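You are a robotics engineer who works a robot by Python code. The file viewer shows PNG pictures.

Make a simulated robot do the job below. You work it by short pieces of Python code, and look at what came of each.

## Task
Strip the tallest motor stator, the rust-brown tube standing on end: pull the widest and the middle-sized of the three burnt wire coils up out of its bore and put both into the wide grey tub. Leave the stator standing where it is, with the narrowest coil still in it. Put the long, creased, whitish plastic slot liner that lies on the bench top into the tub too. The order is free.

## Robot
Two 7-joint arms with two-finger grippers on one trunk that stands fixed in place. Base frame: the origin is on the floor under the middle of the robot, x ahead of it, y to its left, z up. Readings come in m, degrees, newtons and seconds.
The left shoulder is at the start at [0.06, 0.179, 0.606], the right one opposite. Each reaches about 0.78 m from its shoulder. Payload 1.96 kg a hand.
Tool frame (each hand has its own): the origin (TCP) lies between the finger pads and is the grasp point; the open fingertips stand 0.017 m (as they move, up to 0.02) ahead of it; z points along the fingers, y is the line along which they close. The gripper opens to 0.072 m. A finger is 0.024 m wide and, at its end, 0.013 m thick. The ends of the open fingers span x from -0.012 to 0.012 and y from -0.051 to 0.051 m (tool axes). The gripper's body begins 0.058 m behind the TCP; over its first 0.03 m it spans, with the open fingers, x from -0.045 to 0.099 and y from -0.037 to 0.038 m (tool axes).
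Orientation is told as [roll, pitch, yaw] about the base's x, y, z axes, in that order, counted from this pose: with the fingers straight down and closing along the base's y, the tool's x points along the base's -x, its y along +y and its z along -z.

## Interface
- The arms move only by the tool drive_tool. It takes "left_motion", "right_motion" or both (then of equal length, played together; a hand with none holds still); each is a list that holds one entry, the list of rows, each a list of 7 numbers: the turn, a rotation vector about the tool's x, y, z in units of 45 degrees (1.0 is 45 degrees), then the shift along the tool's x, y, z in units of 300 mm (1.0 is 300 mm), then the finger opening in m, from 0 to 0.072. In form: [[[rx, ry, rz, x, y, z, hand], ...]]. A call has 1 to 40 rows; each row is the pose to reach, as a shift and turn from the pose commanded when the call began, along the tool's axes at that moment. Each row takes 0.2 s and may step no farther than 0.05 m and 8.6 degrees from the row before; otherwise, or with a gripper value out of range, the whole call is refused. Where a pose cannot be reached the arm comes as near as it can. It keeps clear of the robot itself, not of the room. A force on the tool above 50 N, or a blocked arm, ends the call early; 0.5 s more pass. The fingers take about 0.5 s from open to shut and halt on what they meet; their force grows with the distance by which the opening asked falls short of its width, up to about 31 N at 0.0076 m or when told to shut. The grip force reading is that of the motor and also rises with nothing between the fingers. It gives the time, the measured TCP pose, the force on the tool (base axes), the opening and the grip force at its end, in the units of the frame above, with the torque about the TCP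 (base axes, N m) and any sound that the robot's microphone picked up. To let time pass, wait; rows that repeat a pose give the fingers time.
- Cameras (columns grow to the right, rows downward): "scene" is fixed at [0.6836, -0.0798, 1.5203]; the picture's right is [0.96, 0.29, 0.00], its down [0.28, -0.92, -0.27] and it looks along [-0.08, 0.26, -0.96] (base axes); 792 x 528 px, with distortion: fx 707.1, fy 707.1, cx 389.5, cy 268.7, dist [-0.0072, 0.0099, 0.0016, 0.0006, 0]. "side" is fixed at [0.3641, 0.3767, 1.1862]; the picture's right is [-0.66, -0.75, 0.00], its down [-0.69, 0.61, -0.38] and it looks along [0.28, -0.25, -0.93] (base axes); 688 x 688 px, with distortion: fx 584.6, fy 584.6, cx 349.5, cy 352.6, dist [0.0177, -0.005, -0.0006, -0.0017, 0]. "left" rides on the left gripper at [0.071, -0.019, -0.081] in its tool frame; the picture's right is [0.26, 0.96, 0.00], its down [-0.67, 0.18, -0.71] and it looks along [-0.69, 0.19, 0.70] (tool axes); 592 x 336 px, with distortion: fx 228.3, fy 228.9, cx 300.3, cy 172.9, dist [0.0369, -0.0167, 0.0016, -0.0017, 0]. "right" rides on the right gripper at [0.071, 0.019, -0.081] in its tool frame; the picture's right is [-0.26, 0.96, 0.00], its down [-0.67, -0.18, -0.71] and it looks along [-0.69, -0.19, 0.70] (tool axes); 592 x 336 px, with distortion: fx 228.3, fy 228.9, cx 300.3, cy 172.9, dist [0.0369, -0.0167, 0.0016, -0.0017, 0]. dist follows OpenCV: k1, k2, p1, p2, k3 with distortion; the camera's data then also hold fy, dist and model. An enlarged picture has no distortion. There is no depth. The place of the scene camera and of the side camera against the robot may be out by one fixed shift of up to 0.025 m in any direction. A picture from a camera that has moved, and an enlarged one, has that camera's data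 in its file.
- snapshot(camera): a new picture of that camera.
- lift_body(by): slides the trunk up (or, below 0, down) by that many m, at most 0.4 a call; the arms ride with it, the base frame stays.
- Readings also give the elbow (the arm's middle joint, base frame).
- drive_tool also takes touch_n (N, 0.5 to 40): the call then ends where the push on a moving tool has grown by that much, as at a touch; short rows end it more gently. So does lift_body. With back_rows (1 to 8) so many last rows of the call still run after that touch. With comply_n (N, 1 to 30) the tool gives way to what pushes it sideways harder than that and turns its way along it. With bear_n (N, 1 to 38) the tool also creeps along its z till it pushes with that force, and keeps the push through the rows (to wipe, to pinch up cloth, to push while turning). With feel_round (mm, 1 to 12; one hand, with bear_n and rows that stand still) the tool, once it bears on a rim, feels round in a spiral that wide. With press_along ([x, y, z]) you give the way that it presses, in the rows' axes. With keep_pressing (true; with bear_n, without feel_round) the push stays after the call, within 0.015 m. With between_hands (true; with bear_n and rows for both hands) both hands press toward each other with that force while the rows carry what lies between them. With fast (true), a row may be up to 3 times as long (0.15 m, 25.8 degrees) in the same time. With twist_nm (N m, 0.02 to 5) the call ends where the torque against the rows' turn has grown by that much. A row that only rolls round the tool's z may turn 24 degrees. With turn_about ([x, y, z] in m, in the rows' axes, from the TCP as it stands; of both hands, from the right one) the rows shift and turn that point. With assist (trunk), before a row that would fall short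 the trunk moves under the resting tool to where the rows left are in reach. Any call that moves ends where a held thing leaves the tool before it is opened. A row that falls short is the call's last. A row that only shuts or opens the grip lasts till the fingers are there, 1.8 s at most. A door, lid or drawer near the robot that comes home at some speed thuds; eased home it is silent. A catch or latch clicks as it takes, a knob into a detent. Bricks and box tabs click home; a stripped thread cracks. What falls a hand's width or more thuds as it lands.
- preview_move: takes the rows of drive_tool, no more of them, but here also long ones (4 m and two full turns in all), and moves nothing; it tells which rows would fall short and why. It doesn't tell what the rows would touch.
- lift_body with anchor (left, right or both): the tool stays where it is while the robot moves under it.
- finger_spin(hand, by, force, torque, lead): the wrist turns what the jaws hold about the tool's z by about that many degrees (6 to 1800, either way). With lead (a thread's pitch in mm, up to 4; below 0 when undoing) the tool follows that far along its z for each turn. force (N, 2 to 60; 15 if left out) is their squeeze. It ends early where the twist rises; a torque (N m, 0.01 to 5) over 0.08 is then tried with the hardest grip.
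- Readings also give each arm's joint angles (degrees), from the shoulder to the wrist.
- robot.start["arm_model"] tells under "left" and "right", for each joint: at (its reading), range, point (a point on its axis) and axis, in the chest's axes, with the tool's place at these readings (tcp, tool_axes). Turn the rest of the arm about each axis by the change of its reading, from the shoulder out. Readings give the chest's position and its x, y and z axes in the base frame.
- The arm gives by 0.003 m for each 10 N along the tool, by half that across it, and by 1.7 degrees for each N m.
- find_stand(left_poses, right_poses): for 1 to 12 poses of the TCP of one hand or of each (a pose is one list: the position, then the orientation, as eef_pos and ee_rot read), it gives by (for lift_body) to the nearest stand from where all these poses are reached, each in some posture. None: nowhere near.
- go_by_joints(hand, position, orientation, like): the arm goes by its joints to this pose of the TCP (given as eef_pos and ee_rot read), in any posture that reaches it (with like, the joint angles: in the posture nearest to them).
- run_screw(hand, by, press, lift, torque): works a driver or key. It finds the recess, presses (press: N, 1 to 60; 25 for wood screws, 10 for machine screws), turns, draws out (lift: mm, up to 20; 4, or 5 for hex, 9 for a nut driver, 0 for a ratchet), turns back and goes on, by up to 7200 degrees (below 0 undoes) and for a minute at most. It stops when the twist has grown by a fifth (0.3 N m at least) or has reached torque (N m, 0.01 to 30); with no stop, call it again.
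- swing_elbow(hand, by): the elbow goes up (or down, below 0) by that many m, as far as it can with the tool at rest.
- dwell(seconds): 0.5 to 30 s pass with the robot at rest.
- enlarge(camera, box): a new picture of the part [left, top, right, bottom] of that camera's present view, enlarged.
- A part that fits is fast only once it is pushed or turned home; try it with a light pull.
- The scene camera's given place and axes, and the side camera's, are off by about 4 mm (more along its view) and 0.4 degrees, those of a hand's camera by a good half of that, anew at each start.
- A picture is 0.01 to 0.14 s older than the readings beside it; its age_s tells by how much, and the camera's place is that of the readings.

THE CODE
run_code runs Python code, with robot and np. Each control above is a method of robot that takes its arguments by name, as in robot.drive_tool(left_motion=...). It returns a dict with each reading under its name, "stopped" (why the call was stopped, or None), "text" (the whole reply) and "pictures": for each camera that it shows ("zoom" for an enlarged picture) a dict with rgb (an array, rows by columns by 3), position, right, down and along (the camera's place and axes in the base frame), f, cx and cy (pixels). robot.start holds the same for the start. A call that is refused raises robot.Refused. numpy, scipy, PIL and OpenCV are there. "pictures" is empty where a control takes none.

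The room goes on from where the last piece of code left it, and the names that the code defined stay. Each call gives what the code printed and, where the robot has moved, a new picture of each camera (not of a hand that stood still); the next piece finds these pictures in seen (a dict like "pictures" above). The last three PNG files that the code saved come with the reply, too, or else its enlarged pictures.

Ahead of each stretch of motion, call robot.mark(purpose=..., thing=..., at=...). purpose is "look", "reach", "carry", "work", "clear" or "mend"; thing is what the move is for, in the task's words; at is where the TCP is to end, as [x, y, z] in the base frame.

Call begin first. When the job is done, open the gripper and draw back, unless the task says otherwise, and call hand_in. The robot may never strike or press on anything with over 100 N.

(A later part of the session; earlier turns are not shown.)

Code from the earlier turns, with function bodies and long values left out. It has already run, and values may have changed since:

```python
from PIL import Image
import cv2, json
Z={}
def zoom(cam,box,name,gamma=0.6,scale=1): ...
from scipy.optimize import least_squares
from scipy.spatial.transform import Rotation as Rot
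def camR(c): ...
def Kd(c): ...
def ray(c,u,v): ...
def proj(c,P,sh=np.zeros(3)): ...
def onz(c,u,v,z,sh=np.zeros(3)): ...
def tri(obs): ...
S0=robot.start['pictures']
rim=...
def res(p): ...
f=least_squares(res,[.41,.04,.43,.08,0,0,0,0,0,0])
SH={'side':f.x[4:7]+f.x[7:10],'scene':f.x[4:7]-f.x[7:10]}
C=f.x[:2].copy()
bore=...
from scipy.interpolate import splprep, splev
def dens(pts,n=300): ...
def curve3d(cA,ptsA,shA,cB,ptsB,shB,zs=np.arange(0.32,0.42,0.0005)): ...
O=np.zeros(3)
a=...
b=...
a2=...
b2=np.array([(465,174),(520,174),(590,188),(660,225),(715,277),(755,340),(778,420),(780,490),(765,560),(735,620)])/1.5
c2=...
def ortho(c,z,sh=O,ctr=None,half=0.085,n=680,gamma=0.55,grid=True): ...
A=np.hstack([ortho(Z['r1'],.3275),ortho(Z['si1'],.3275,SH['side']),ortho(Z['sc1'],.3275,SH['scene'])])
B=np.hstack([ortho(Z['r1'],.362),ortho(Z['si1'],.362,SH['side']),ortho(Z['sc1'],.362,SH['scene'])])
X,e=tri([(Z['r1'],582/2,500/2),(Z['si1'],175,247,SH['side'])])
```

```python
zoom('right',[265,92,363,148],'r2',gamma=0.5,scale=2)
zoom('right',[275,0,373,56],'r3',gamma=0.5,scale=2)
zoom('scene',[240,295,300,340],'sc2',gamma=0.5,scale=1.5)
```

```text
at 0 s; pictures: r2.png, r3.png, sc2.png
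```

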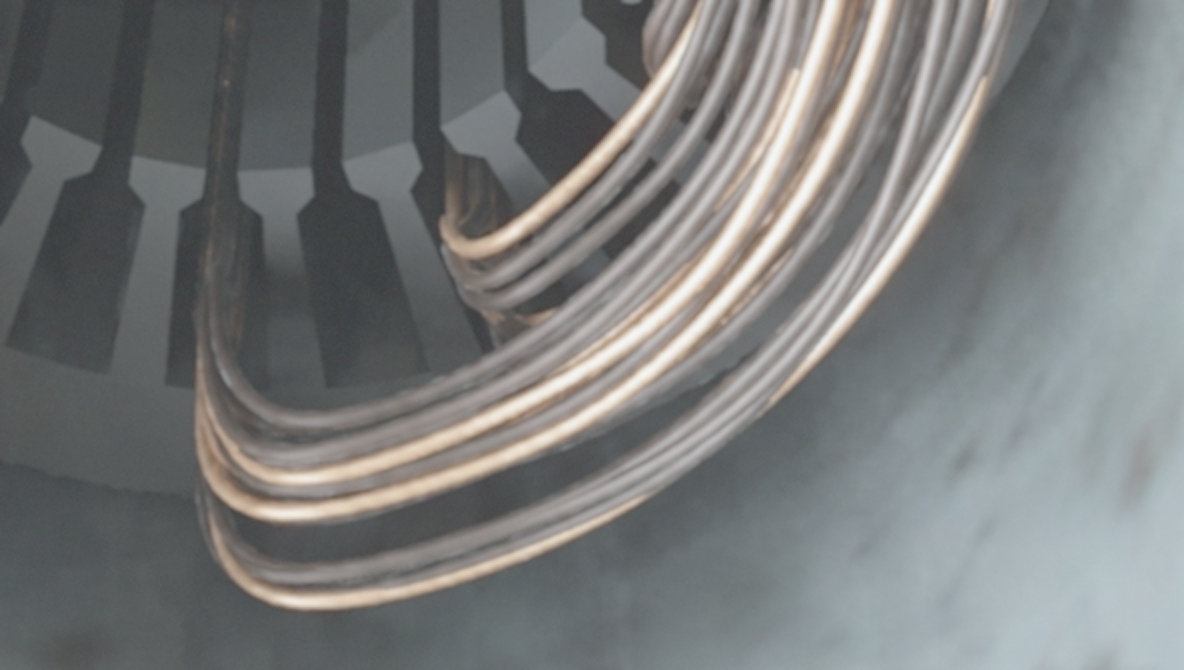

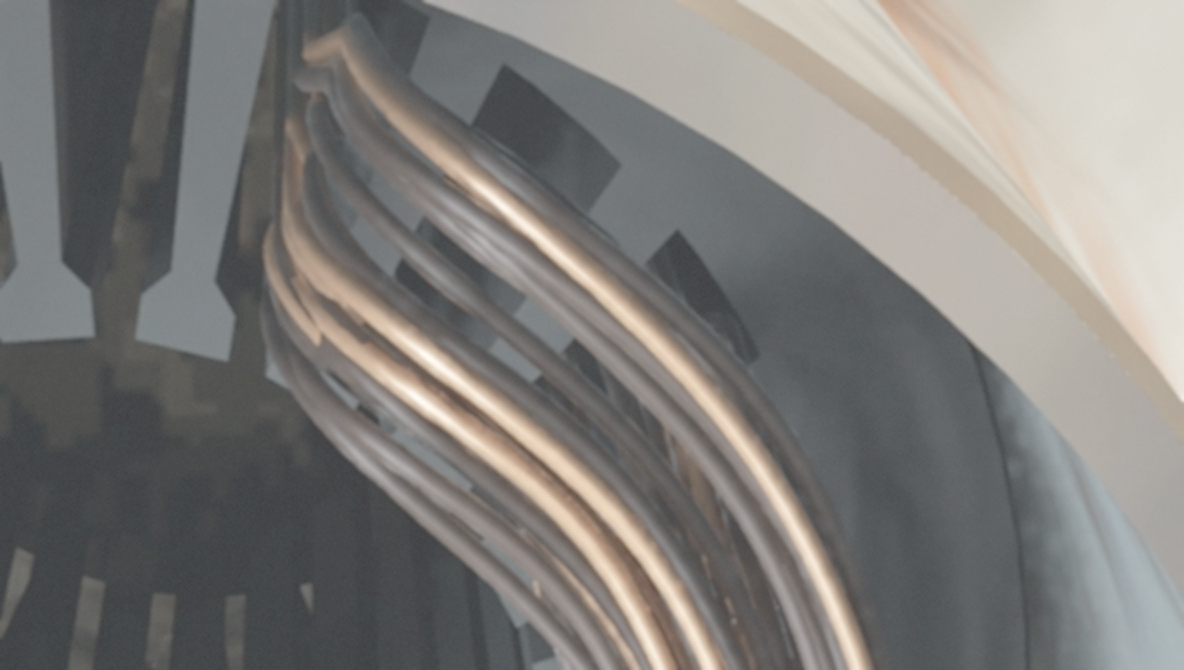

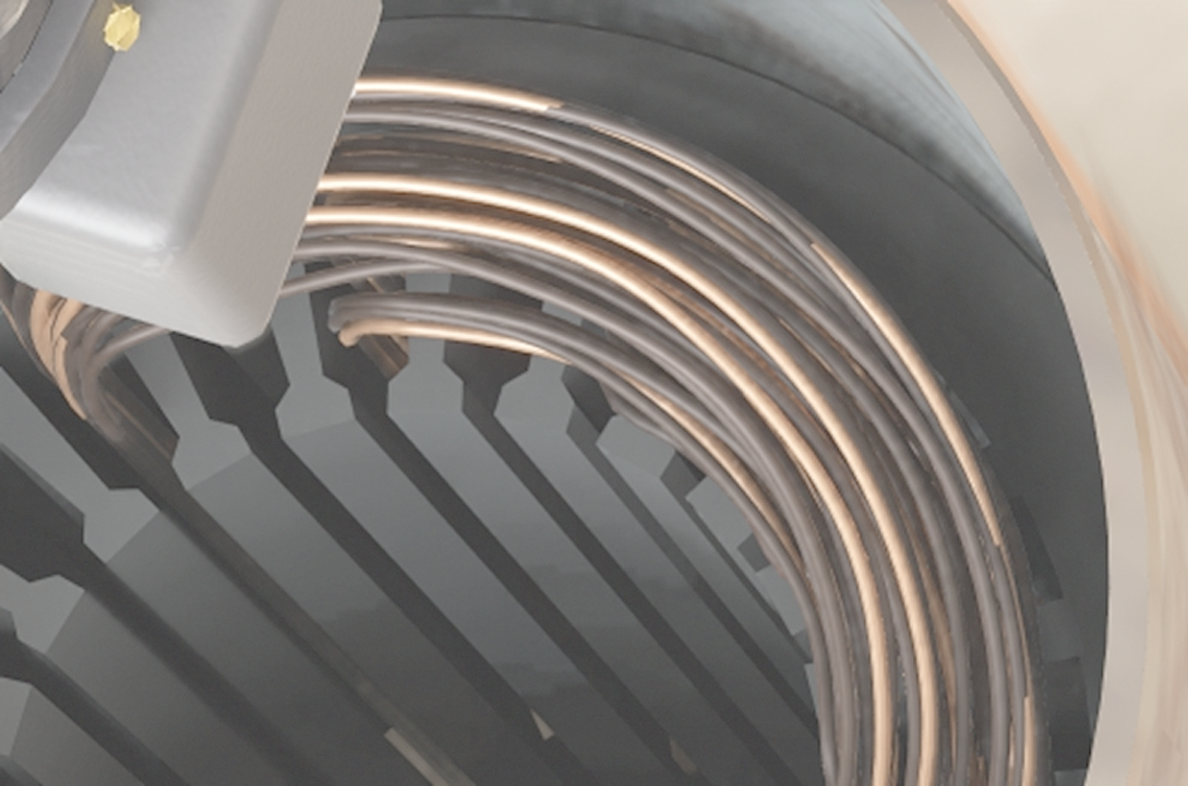

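```python
zoom('scene',[520,180,680,365],'lsc',gamma=1,scale=2)
zoom('side',[50,70,260,280],'lsi',gamma=1,scale=2)
tub={'scene':np.array([(806,246),(700,275),(630,350),(609,430),(630,520),(700,592),(810,621),(920,590),(985,520),(1008,430),(980,340),(910,272)])/2,
     'side':np.array([(530,781),(420,808),(325,893),(277,1020),(300,1150),(390,1250),(510,1281),(640,1240),(730,1140),(760,1010),(728,890),(640,805)])/2}
tubb={'scene':np.array([(806,349),(720,378),(668,470),(700,568),(930,535),(946,475),(900,383)])/2,
     'side':np.array([(545,873),(440,915),(381,1035),(420,1160),(540,1210),(660,1158),(706,1035),(665,925)])/2}
for T in (tub,tubb):
    def res(p):
        return np.concatenate([np.hypot(*(np.array([onz(S0[k],u,v,p[2],SH[k])[:2] for u,v in T[k]])-p[:2]).T)-p[3] for k in T])
    g=least_squares(res,[.6,.3,.2,.18]);print(g.x.round(4),np.std(g.fun))
```

```text
[0.5728 0.3862 0.1695 0.2024] 0.001292287035054789
[0.5737 0.3865 0.0028 0.1574] 0.00204579781688633
at 0 s; pictures: lsc.png, lsi.png
```

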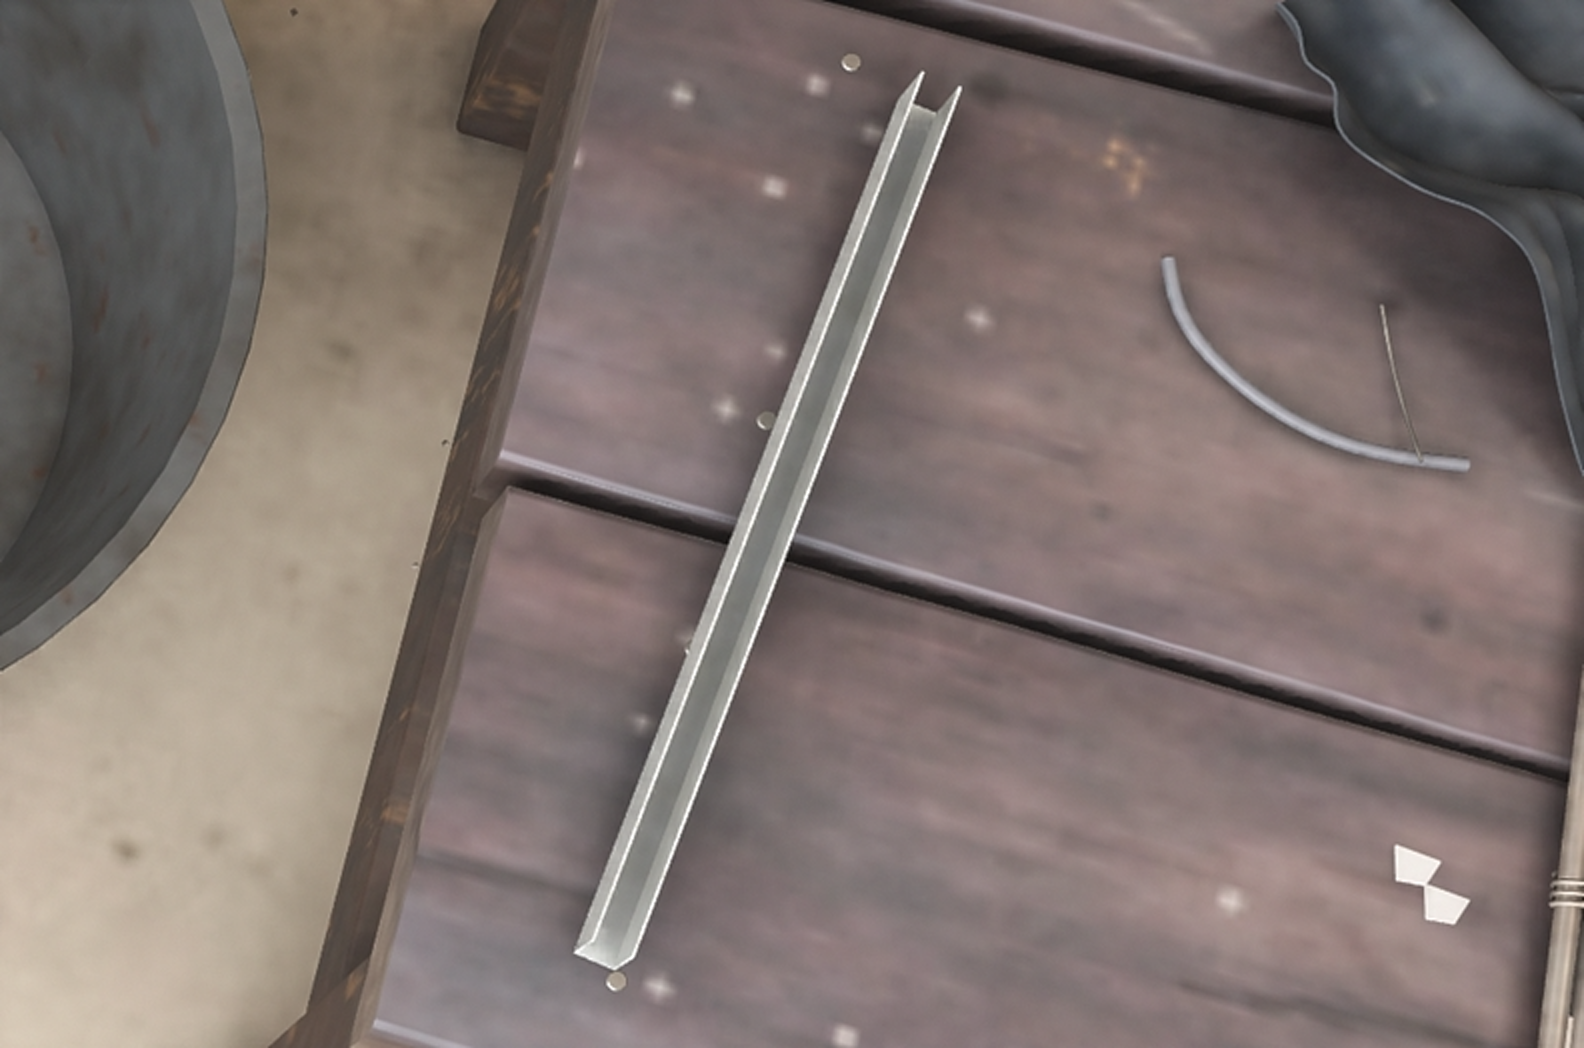

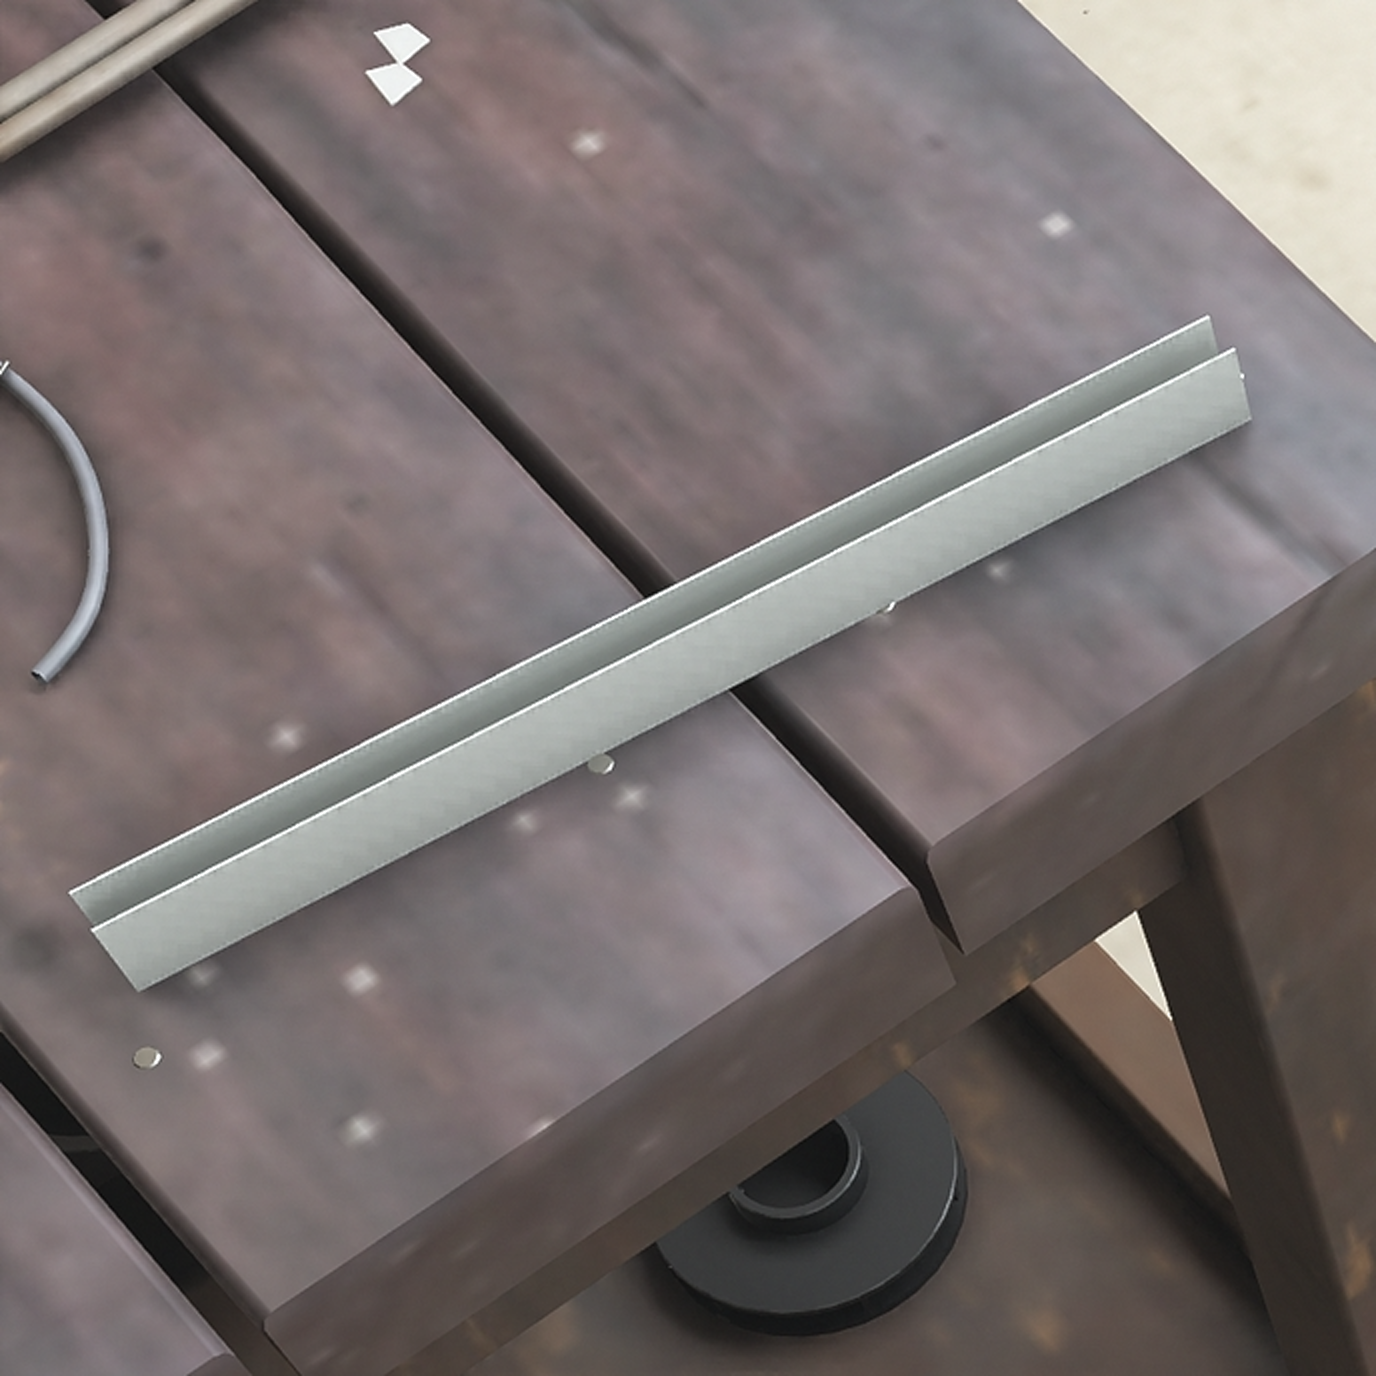

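```python
prs={'+y near top':((922,72),(92,930)),'+y far top':((961,87),(70,892)),'-y near top':((593,942),(1235,348)),'-y far top':((634,957),(1209,316)),'-y near bot':((575,952),(1251,419)),
'nail1':((851,62),(146,1057)),'nail2':((766,420),(600,764)),'chip':((1425,885),(399,63)),'spot':((1230,901),(588,143)),'edge':((510,488),(930,856))}
LP={}
for k,(a,b) in prs.items():
    X,e=tri([(Z['lsc'],a[0]/2,a[1]/2,SH['scene']),(Z['lsi'],b[0]/2,b[1]/2,SH['side'])]);LP[k]=X;print(k,X.round(4),e)
```

```text
+y near top [0.8879 0.3402 0.6192] [0.0015, 0.0015]
+y far top [0.8976 0.339  0.6192] [0.0013, 0.0013]
-y near top [0.86   0.1119 0.6194] [0.0013, 0.0013]
-y far top [0.8694 0.1111 0.6196] [0.0011, 0.0011]
-y near bot [0.8598 0.1124 0.6016] [0.0011, 0.0011]
nail1 [0.8748 0.3465 0.6013] [0.0014, 0.0014]
nail2 [0.8746 0.2507 0.6014] [0.0014, 0.0014]
chip [1.0439 0.1848 0.602 ] [0.0014, 0.0014]
spot [1.0017 0.1682 0.6015] [0.0014, 0.0014]
edge [0.8202 0.2169 0.599 ] [0.001, 0.001]
at 0 s; pictures: none, as the robot has not moved
```

```python
for x in (0.78,0.80,0.81,0.82,0.83,0.84,0.85,0.865):
    for pit in (-90,-75,-60,-45):
        try:
            r=robot.find_stand(left_poses=[[x,0.15,0.615,0,pit,0]])
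            print(x,pit,r['text'][:150].replace('\n',' | '))
        except robot.Refused as e: print(x,pit,'ref',e)
```

```text
0.78 -90 by: 0.0
0.78 -75 by: 0.0
0.78 -60 by: None
0.78 -45 by: None
0.8 -90 by: 0.0
0.8 -75 by: None
0.8 -60 by: None
0.8 -45 by: None
0.81 -90 by: None
0.81 -75 by: None
0.81 -60 by: None
0.81 -45 by: None
0.82 -90 by: None
0.82 -75 by: None
0.82 -60 by: None
0.82 -45 by: None
0.83 -90 by: None
0.83 -75 by: None
0.83 -60 by: None
0.83 -45 by: None
0.84 -90 by: None
0.84 -75 by: None
0.84 -60 by: None
0.84 -45 by: None
0.85 -90 by: None
0.85 -75 by: None
0.85 -60 by: None
0.85 -45 by: None
0.865 -90 by: None
0.865 -75 by: None
0.865 -60 by: None
0.865 -45 by: None
at 0 s; pictures: scene, side
```

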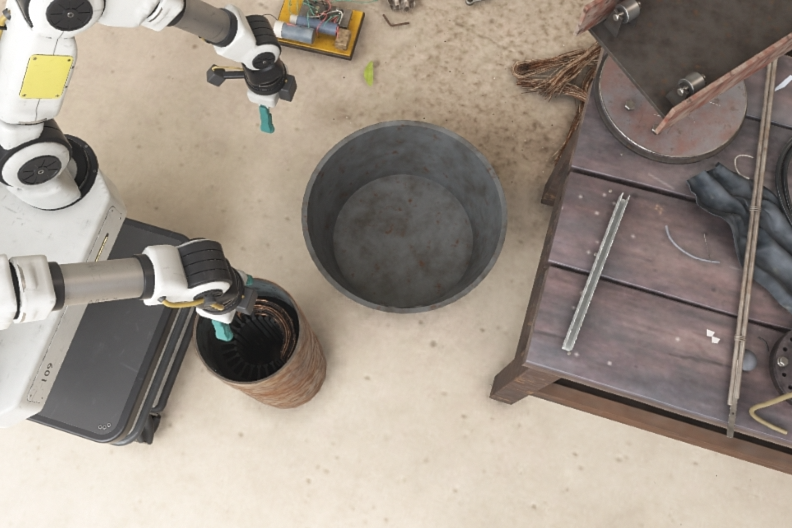

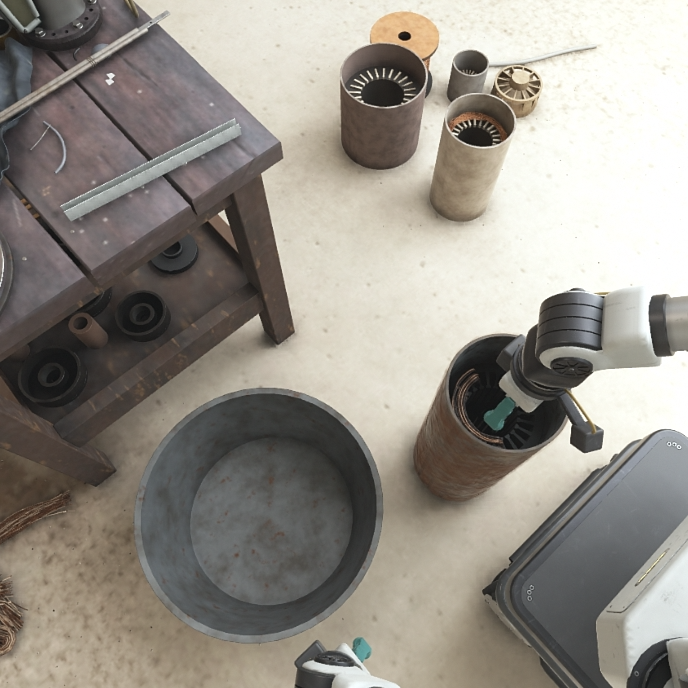

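```python
zoom('scene',[530,0,792,240],'b1',gamma=0.9,scale=1.5)
zoom('scene',[480,230,792,490],'b2',gamma=0.9,scale=1.5)
zoom('side',[0,0,400,400],'b3',gamma=0.9,scale=1.5)
```

```text
at 0 s; pictures: b1.png, b2.png, b3.png
```

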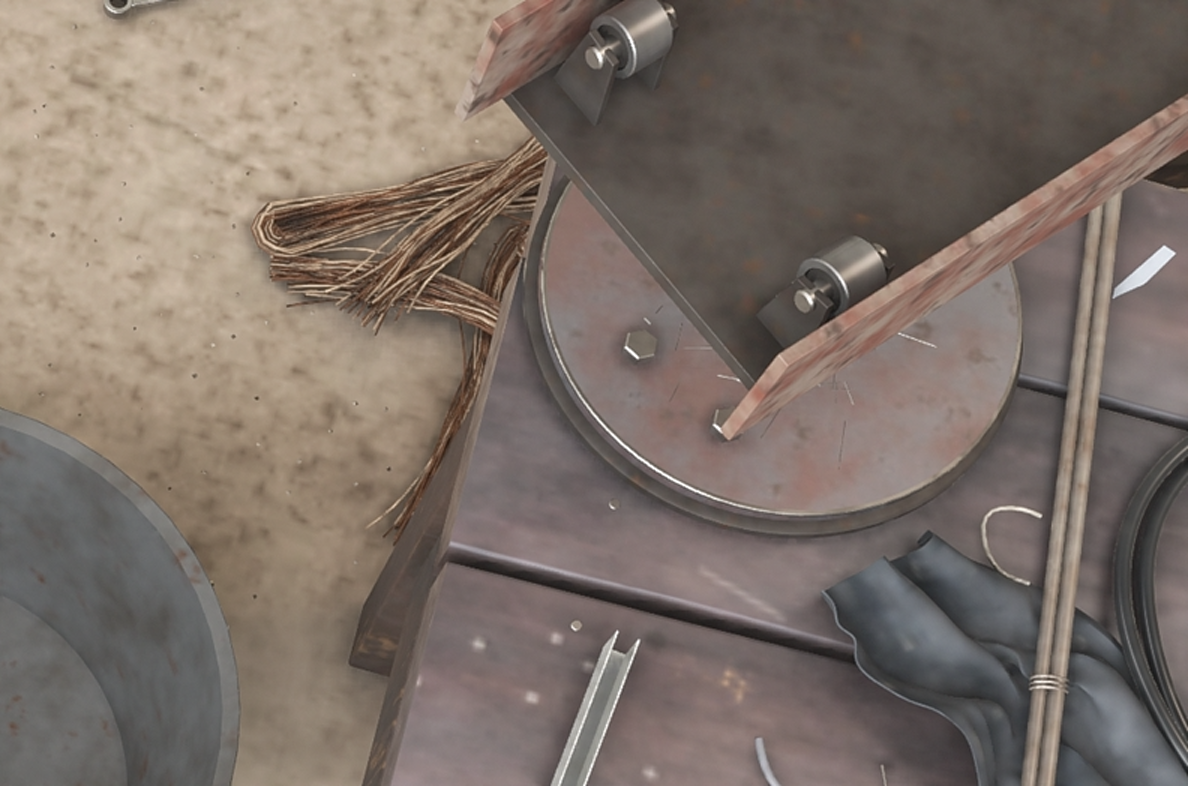

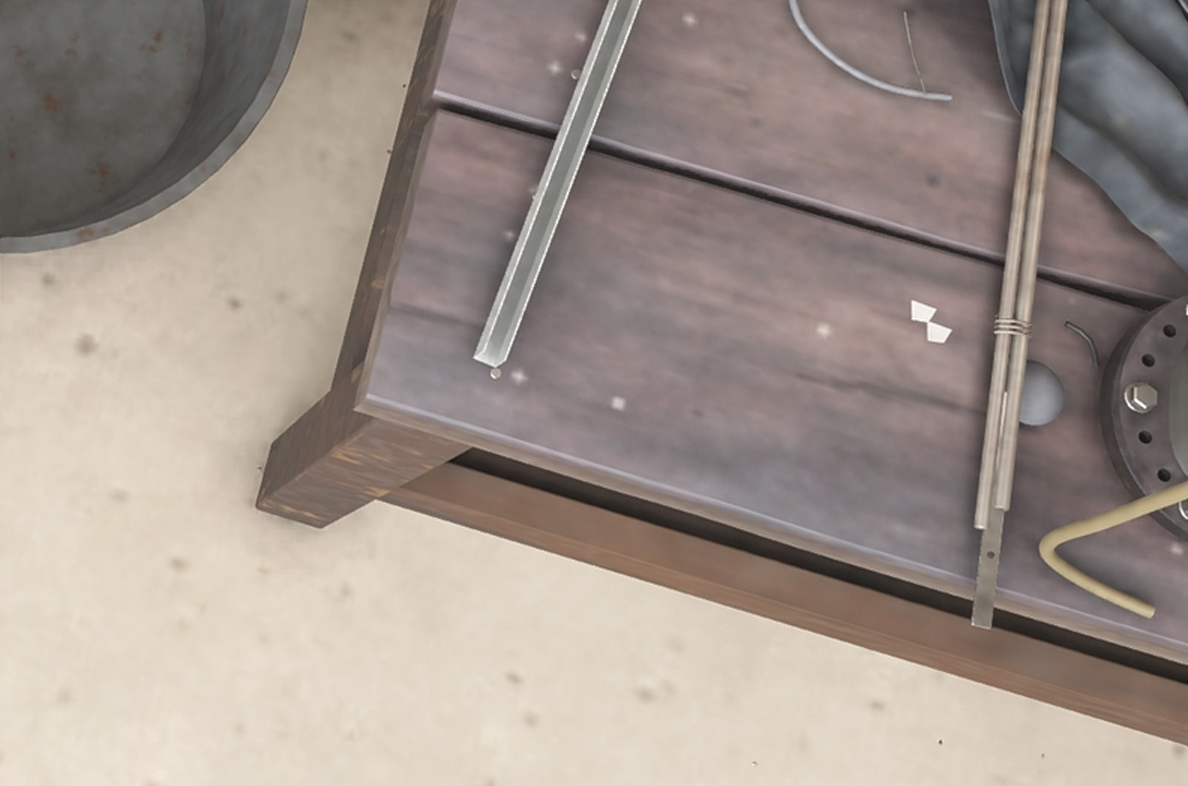

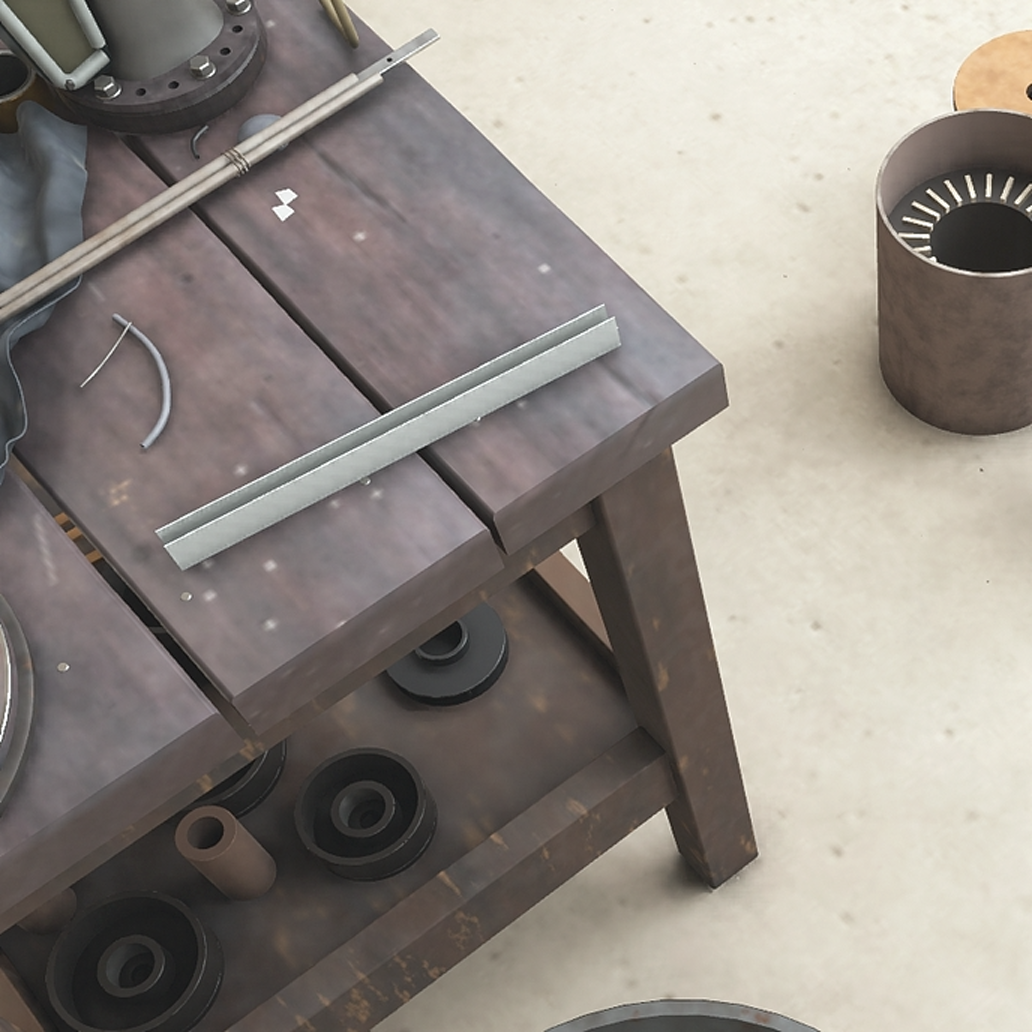

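```python
from scipy.spatial.transform import Slerp, RotationSpline
from scipy.interpolate import CubicSpline, PchipInterpolator
R0=np.diag([-1.,1,-1])
def Rm(rpy): return Rot.from_euler('xyz',rpy,degrees=True).as_matrix()@R0
def rpy(R): return Rot.from_matrix(R@R0).as_euler('xyz',degrees=True)
def rot(ax,deg): ax=np.array(ax,float);return Rot.from_rotvec(ax/np.linalg.norm(ax)*np.radians(deg)).as_matrix()
def Raz(az,tilt,roll=0):  # tool y toward azimuth az, fingers leaning toward az by tilt
    return Rm([0,0,az-90])@rot([1,0,0],-tilt)@rot([0,0,1],roll)
def pol(r,th,z): return np.array([C[0]+r*np.cos(np.radians(th)),C[1]+r*np.sin(np.radians(th)),z])
last=robot.start
def meas(h,r=None):
    r=r or last; return np.array(r[h+'_eef_pos'],float),Rm(r[h+'_ee_rot'])
CMD={h:[*meas(h),0.072] for h in ('left','right')}
def torows(h,poses):
    p0,Rc,_=CMD[h]
    return [[*(Rot.from_matrix(Rc.T@R).as_rotvec(degrees=True)/45).tolist(),*(Rc.T@(p-p0)/0.3).tolist(),float(g)] for p,R,g in poses]
def path(h,wps,v=0.035,w=7.0,nmin=3,ease=True,start=None):
    W=[tuple(start or CMD[h])]+[(np.array(p,float),R,g) for p,R,g in wps]
    d=[max(np.linalg.norm(b[0]-a[0])/v,np.degrees(Rot.from_matrix(a[1].T@b[1]).magnitude())/w,1e-3) for a,b in zip(W,W[1:])]
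    t=np.r_[0,np.cumsum(d)]
    P=PchipInterpolator(t,np.array([a[0] for a in W]))
    Q=Rot.from_matrix(np.array([a[1] for a in W])).as_quat()
    for i in range(1,len(Q)):
        if Q[i]@Q[i-1]<0: Q[i]*=-1
    QI=PchipInterpolator(t,Q)
    tt=np.linspace(0,t[-1],800);pp=P(tt);rr=Rot.from_quat(QI(tt))
    ds=np.maximum(np.linalg.norm(np.diff(pp,axis=0),axis=1)/v,np.degrees((rr[:-1].inv()*rr[1:]).magnitude())/w)+1e-9
    s=np.r_[0,np.cumsum(ds)]
    n=max(nmin,int(np.ceil(s[-1]+(1.8 if ease else 0))))
    sp=np.array([min(1,(i+1)/2.6,(n-i)/2.6) if ease else 1 for i in range(n)],float)
    ts=np.interp(np.cumsum(sp)/sp.sum()*s[-1],s,tt)
    return [(P(x),Rot.from_quat(QI(x)).as_matrix(),float(np.interp(x,t,[a[2] for a in W]))) for x in ts]
def show(r,h):
    print('t',r['t'],'stop',r['stopped'],{k[len(h)+1:]:r[k] for k in r if k.startswith(h+'_')},'chest z',r.get('chest position',[0,0,0])[2])
    ex=[k for k in r if k not in robot.start]
    if ex: print({k:r[k] for k in ex})
def run(h,poses,**kw):
    global last
    r=robot.drive_tool(**{h+'_motion':[torows(h,poses)]},**kw);last=r
    if r['stopped'] or 'comply_n' in kw or 'bear_n' in kw: CMD[h]=[*meas(h,r),poses[-1][2]]
    else: CMD[h]=list(poses[-1])
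    show(r,h);return r
def prev(h,poses):
    print(len(poses),robot.preview_move(**{h+'_motion':[torows(h,poses)]})['text'])
def profile(c,h,x=0.009,r=None,n=6000):
    p,R=meas(h,r)
    ys=np.arange(-0.06,0.06,1/n);zs=np.arange(-0.075,0.035,1/n)
    Y,Zz=np.meshgrid(ys,zs)
    P=np.stack([np.full(Y.size,x),Y.ravel(),Zz.ravel()],1)@R.T+p
    q=proj(c,P).astype(np.float32)
    im=cv2.remap(c['rgb'],q[:,0].reshape(Y.shape),q[:,1].reshape(Y.shape),cv2.INTER_CUBIC)
    for y in range(-50,51,10):
        u=int((y/1000+0.06)*n);cv2.line(im,(u,0),(u,im.shape[0]),(255,255,0),1);cv2.putText(im,str(y),(u,12),0,0.4,(255,0,0))
    for z in range(-70,31,10):
        u=int((z/1000+0.075)*n);cv2.line(im,(0,u),(im.shape[1],u),(255,255,0),1);cv2.putText(im,str(z),(0,u),0,0.4,(255,0,0))
    return im
Image.fromarray(np.hstack([profile(S0['right'],'right'),profile(S0['left'],'left')])).save('prof.png')
print(Raz(64,15).round(3))
ps=path('right',[(pol(0.046,64,0.462),Raz(64,15),0.028)])
prev('right',ps)
prev('right',path('right',[(pol(0.046,64,0.462),Raz(64,15),0.028),(pol(0.05,64,0.36),Raz(64,15),0.028),(pol(0.05,64,0.76),Raz(64,15),0.028)]))
for x in (0.80,0.815,0.83,0.85):
    prev('left',path('left',[([0.55,0.3,0.55],Rm([0,-50,0]),0.05),([x,0.16,0.615],Rm([0,-90,0]),0.05)]))
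```

```text
[[-0.899  0.423  0.113]
 [ 0.438  0.868  0.233]
 [ 0.     0.259 -0.966]]
7 every row is in reach
21 right hand would fall short: row 16, 17, 18, 19, 20, 21 (row 16: joint 6 at its end (1 is at the shoulder); short by 0.031 m and 1.0 degrees; another posture of the arm reaches the last pose; with assist the robot looks for a place from which the rows are in reach)
20 every row is in reach
20 every row is in reach
21 every row is in reach
21 left hand would fall short: row 21 (row 21: the arm is stretched; short by 0.016 m and 1.0 degrees; no clear posture reaches the last pose from here; with assist the robot looks for a place from which the rows are in reach)
at 0 s; pictures: scene, side, prof.png
```

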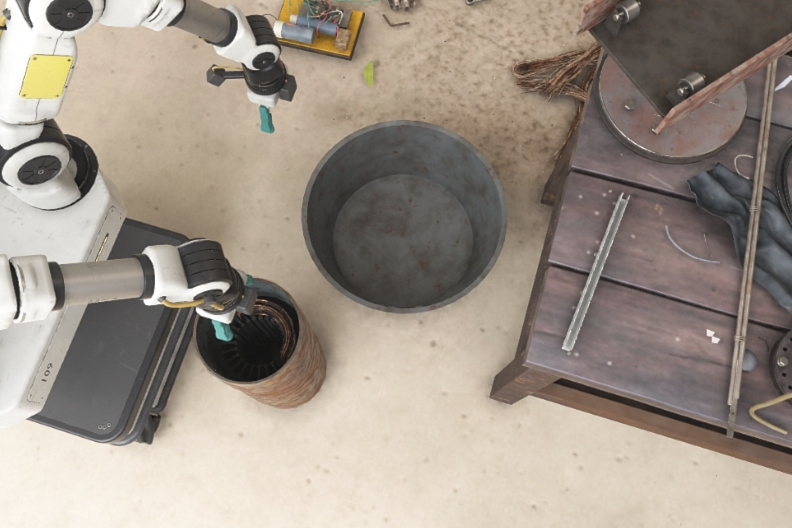

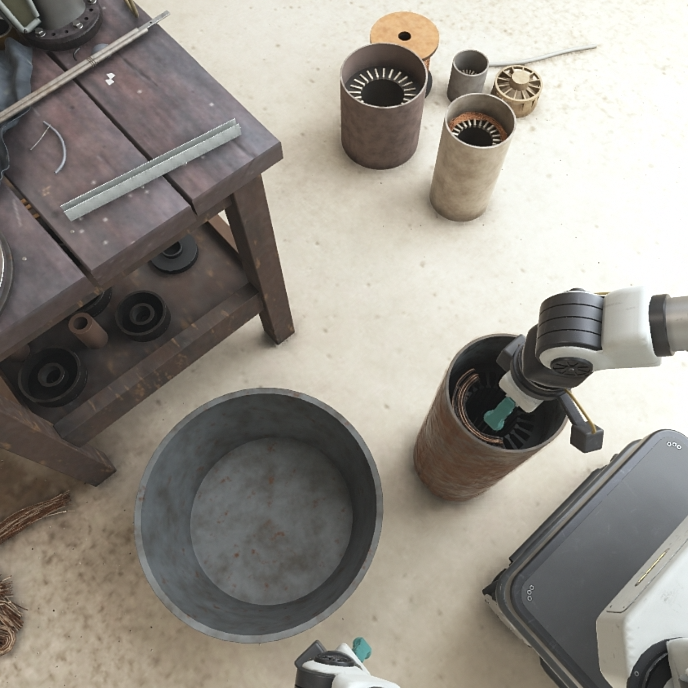

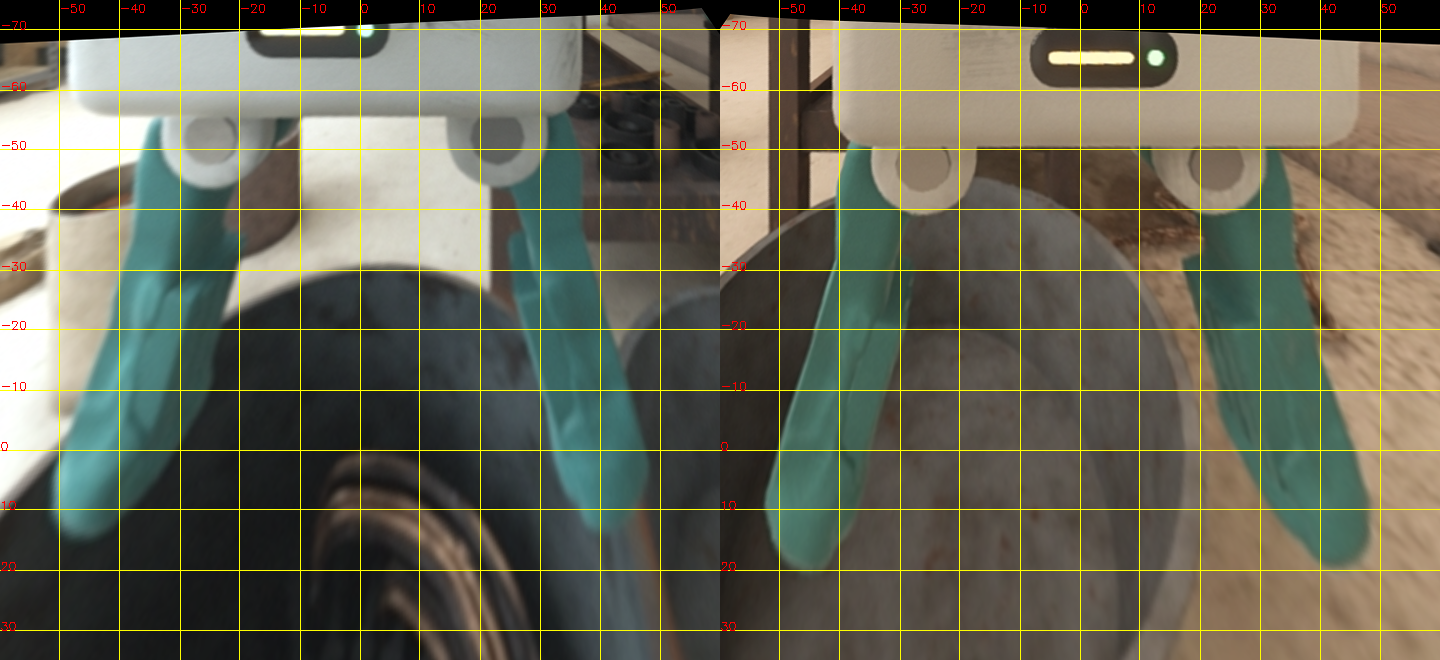

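```python
robot.mark(purpose='reach',thing='widest burnt wire coil',at=pol(0.052,64,0.37).round(4).tolist())
r=run('right',path('right',[(pol(0.044,64,0.455),Raz(64,15),0.028)]))
R1=r
Z['rA']=robot.snapshot(camera='right')['pictures']['right']
zoom('right',[170,0,450,200],'rA1',gamma=0.55,scale=2)
zoom('scene',[190,265,320,395],'scA',gamma=0.6,scale=2)
Image.fromarray(profile(Z['rA'],'right')).save('prof.png')
```

```text
t 2.6 stop None {'eef_pos': [0.4375, 0.0773, 0.4556], 'ee_rot': [15.1, 0.2, -26.0], 'force': [-0.6, 0.1, 0.0], 'moment': [-0.03, -0.05, -0.02], 'finger_gap': 0.0279, 'gripper_force': 0.1, 'joint angles': [-28.5, 28.7, 2.7, 104.1, 12.3, 35.1, 47.3], 'elbow': [0.2001, -0.0994, 0.8272]} chest z 0.6058
{"right joints allow a turn about the tool's z of": [150.0, -270.0]}
at 3 s; pictures: scene, right, side, rA1.png, scA.png, prof.png
```

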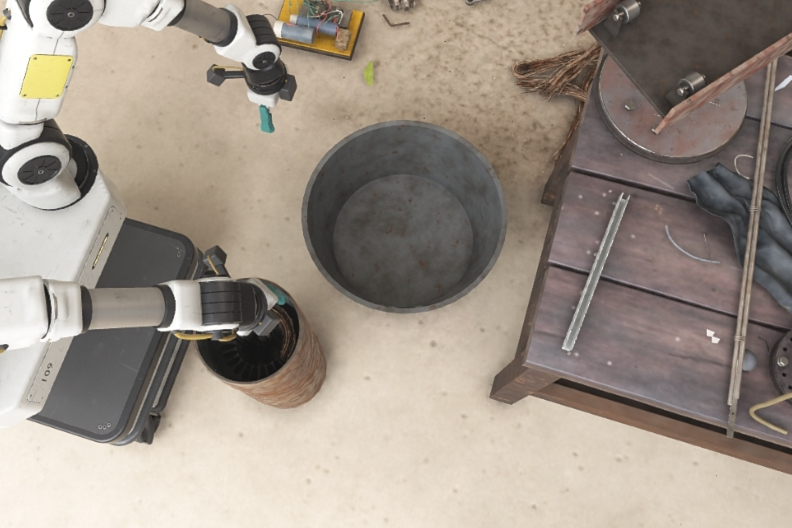

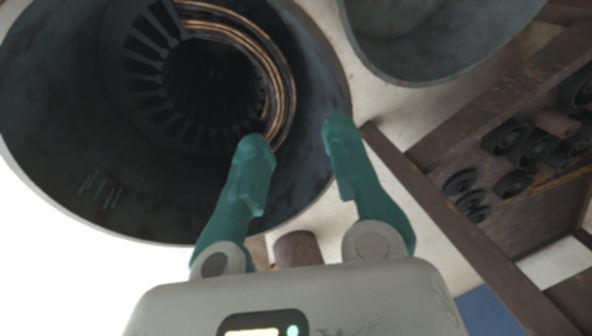

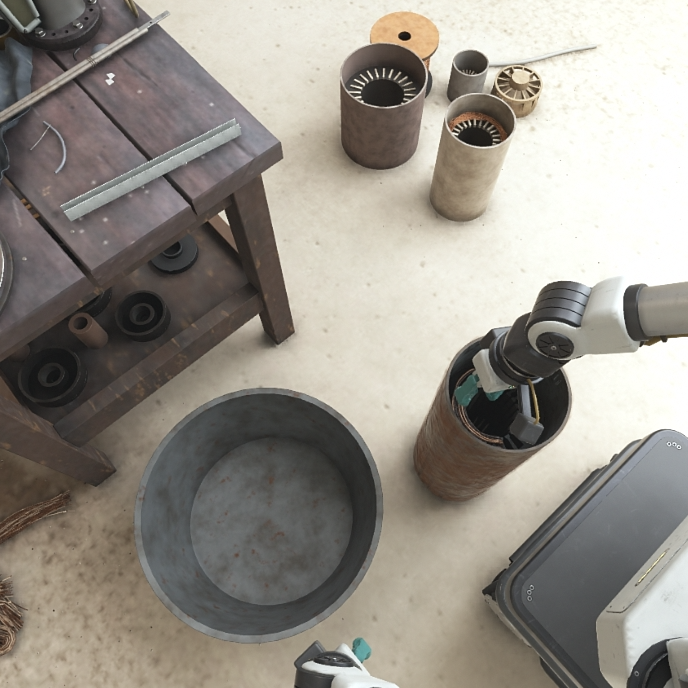

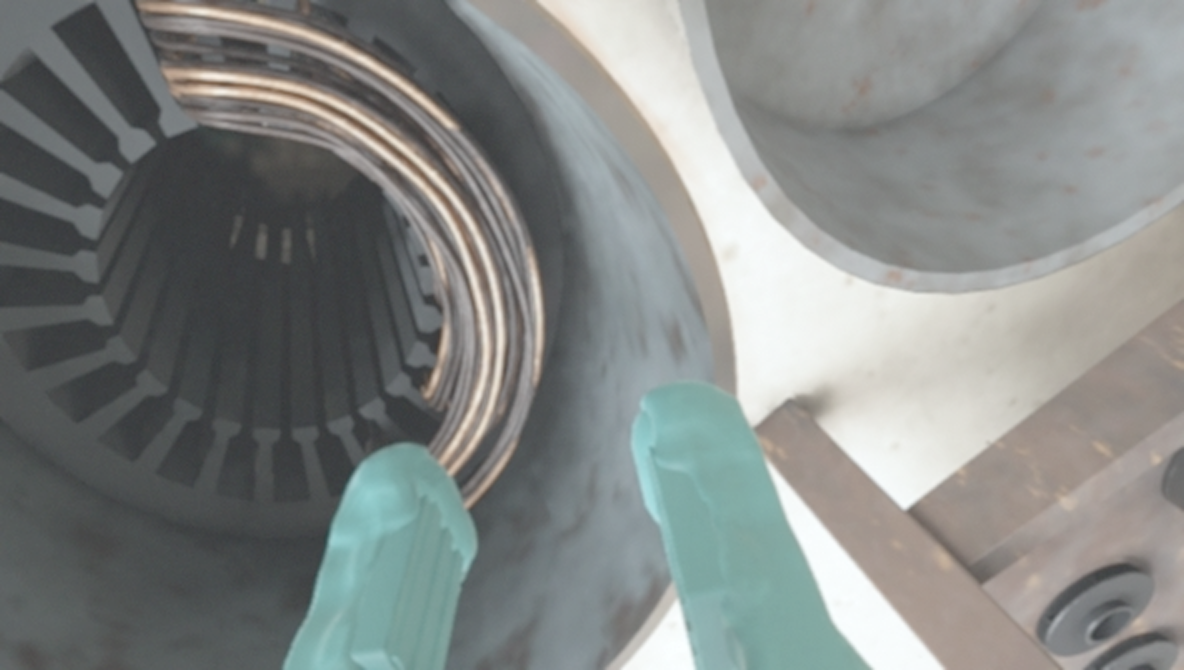

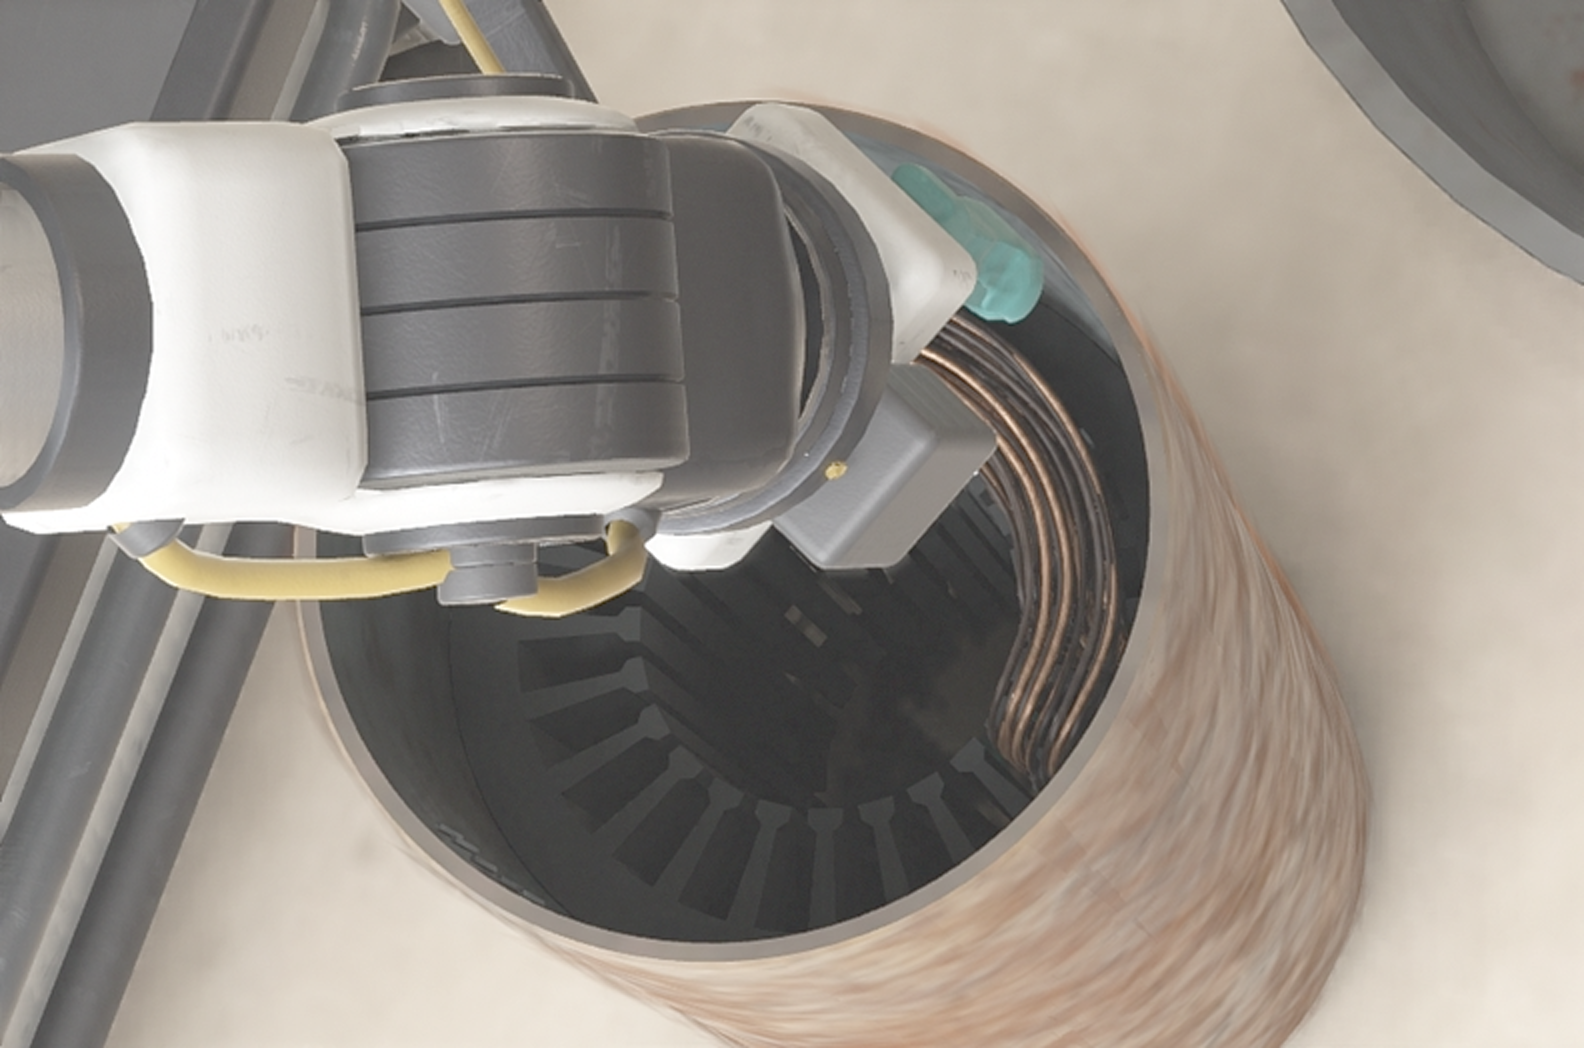

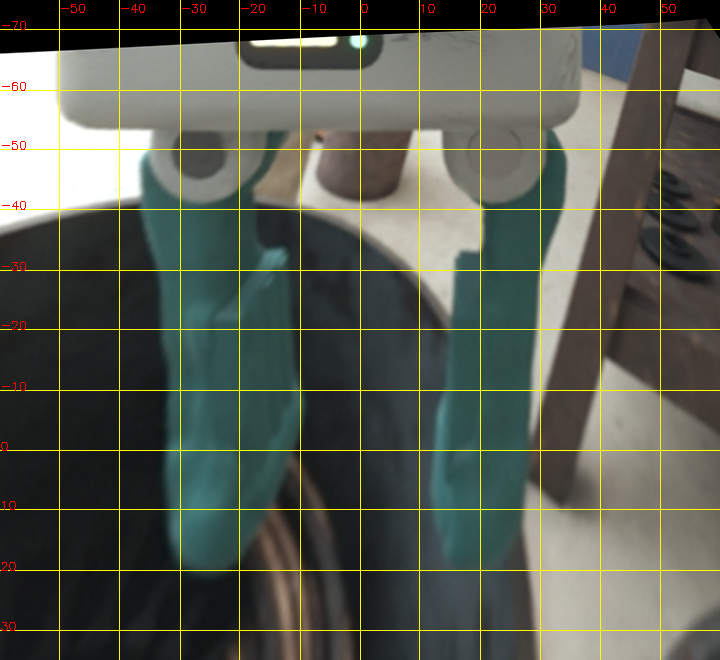

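```python
for c,(p,R) in ((S0['right'],meas('right',robot.start)),(Z['rA'],meas('right',R1)),(Z['rA'],CMD['right'][:2])):
    print((R.T@(np.array(c['position'])-p)).round(4),(camR(c)@R).round(3).tolist())
zoom('right',[100,0,320,170],'rA2',gamma=0.55)
def ortho2(c,z,sh=O,rs=(0.0445,0.0655)):
    im=ortho(c,z,sh,half=0.09,n=900)
    for r_ in rs: cv2.circle(im,(450,450),int(r_*5000),(255,0,0),1)
    return im
Image.fromarray(np.hstack([ortho2(Z['rA2'],.3275),ortho2(Z['rA2'],.362)])).save('oa.png')
Image.fromarray(np.hstack([ortho2(Z['rA'],.43),ortho2(Z['scA'],.43,SH['scene'])])).save('ob.png')
```

```text
[ 0.0704  0.0196 -0.0817] [[-0.264, 0.964, -0.001], [-0.675, -0.186, -0.714], [-0.689, -0.188, 0.7]]
[ 0.0724  0.0188 -0.0801] [[-0.261, 0.965, -0.001], [-0.674, -0.183, -0.716], [-0.691, -0.187, 0.698]]
[ 0.0724  0.0195 -0.0808] [[-0.262, 0.965, -0.001], [-0.676, -0.185, -0.713], [-0.689, -0.186, 0.701]]
at 3 s; pictures: rA2.png, oa.png, ob.png
```

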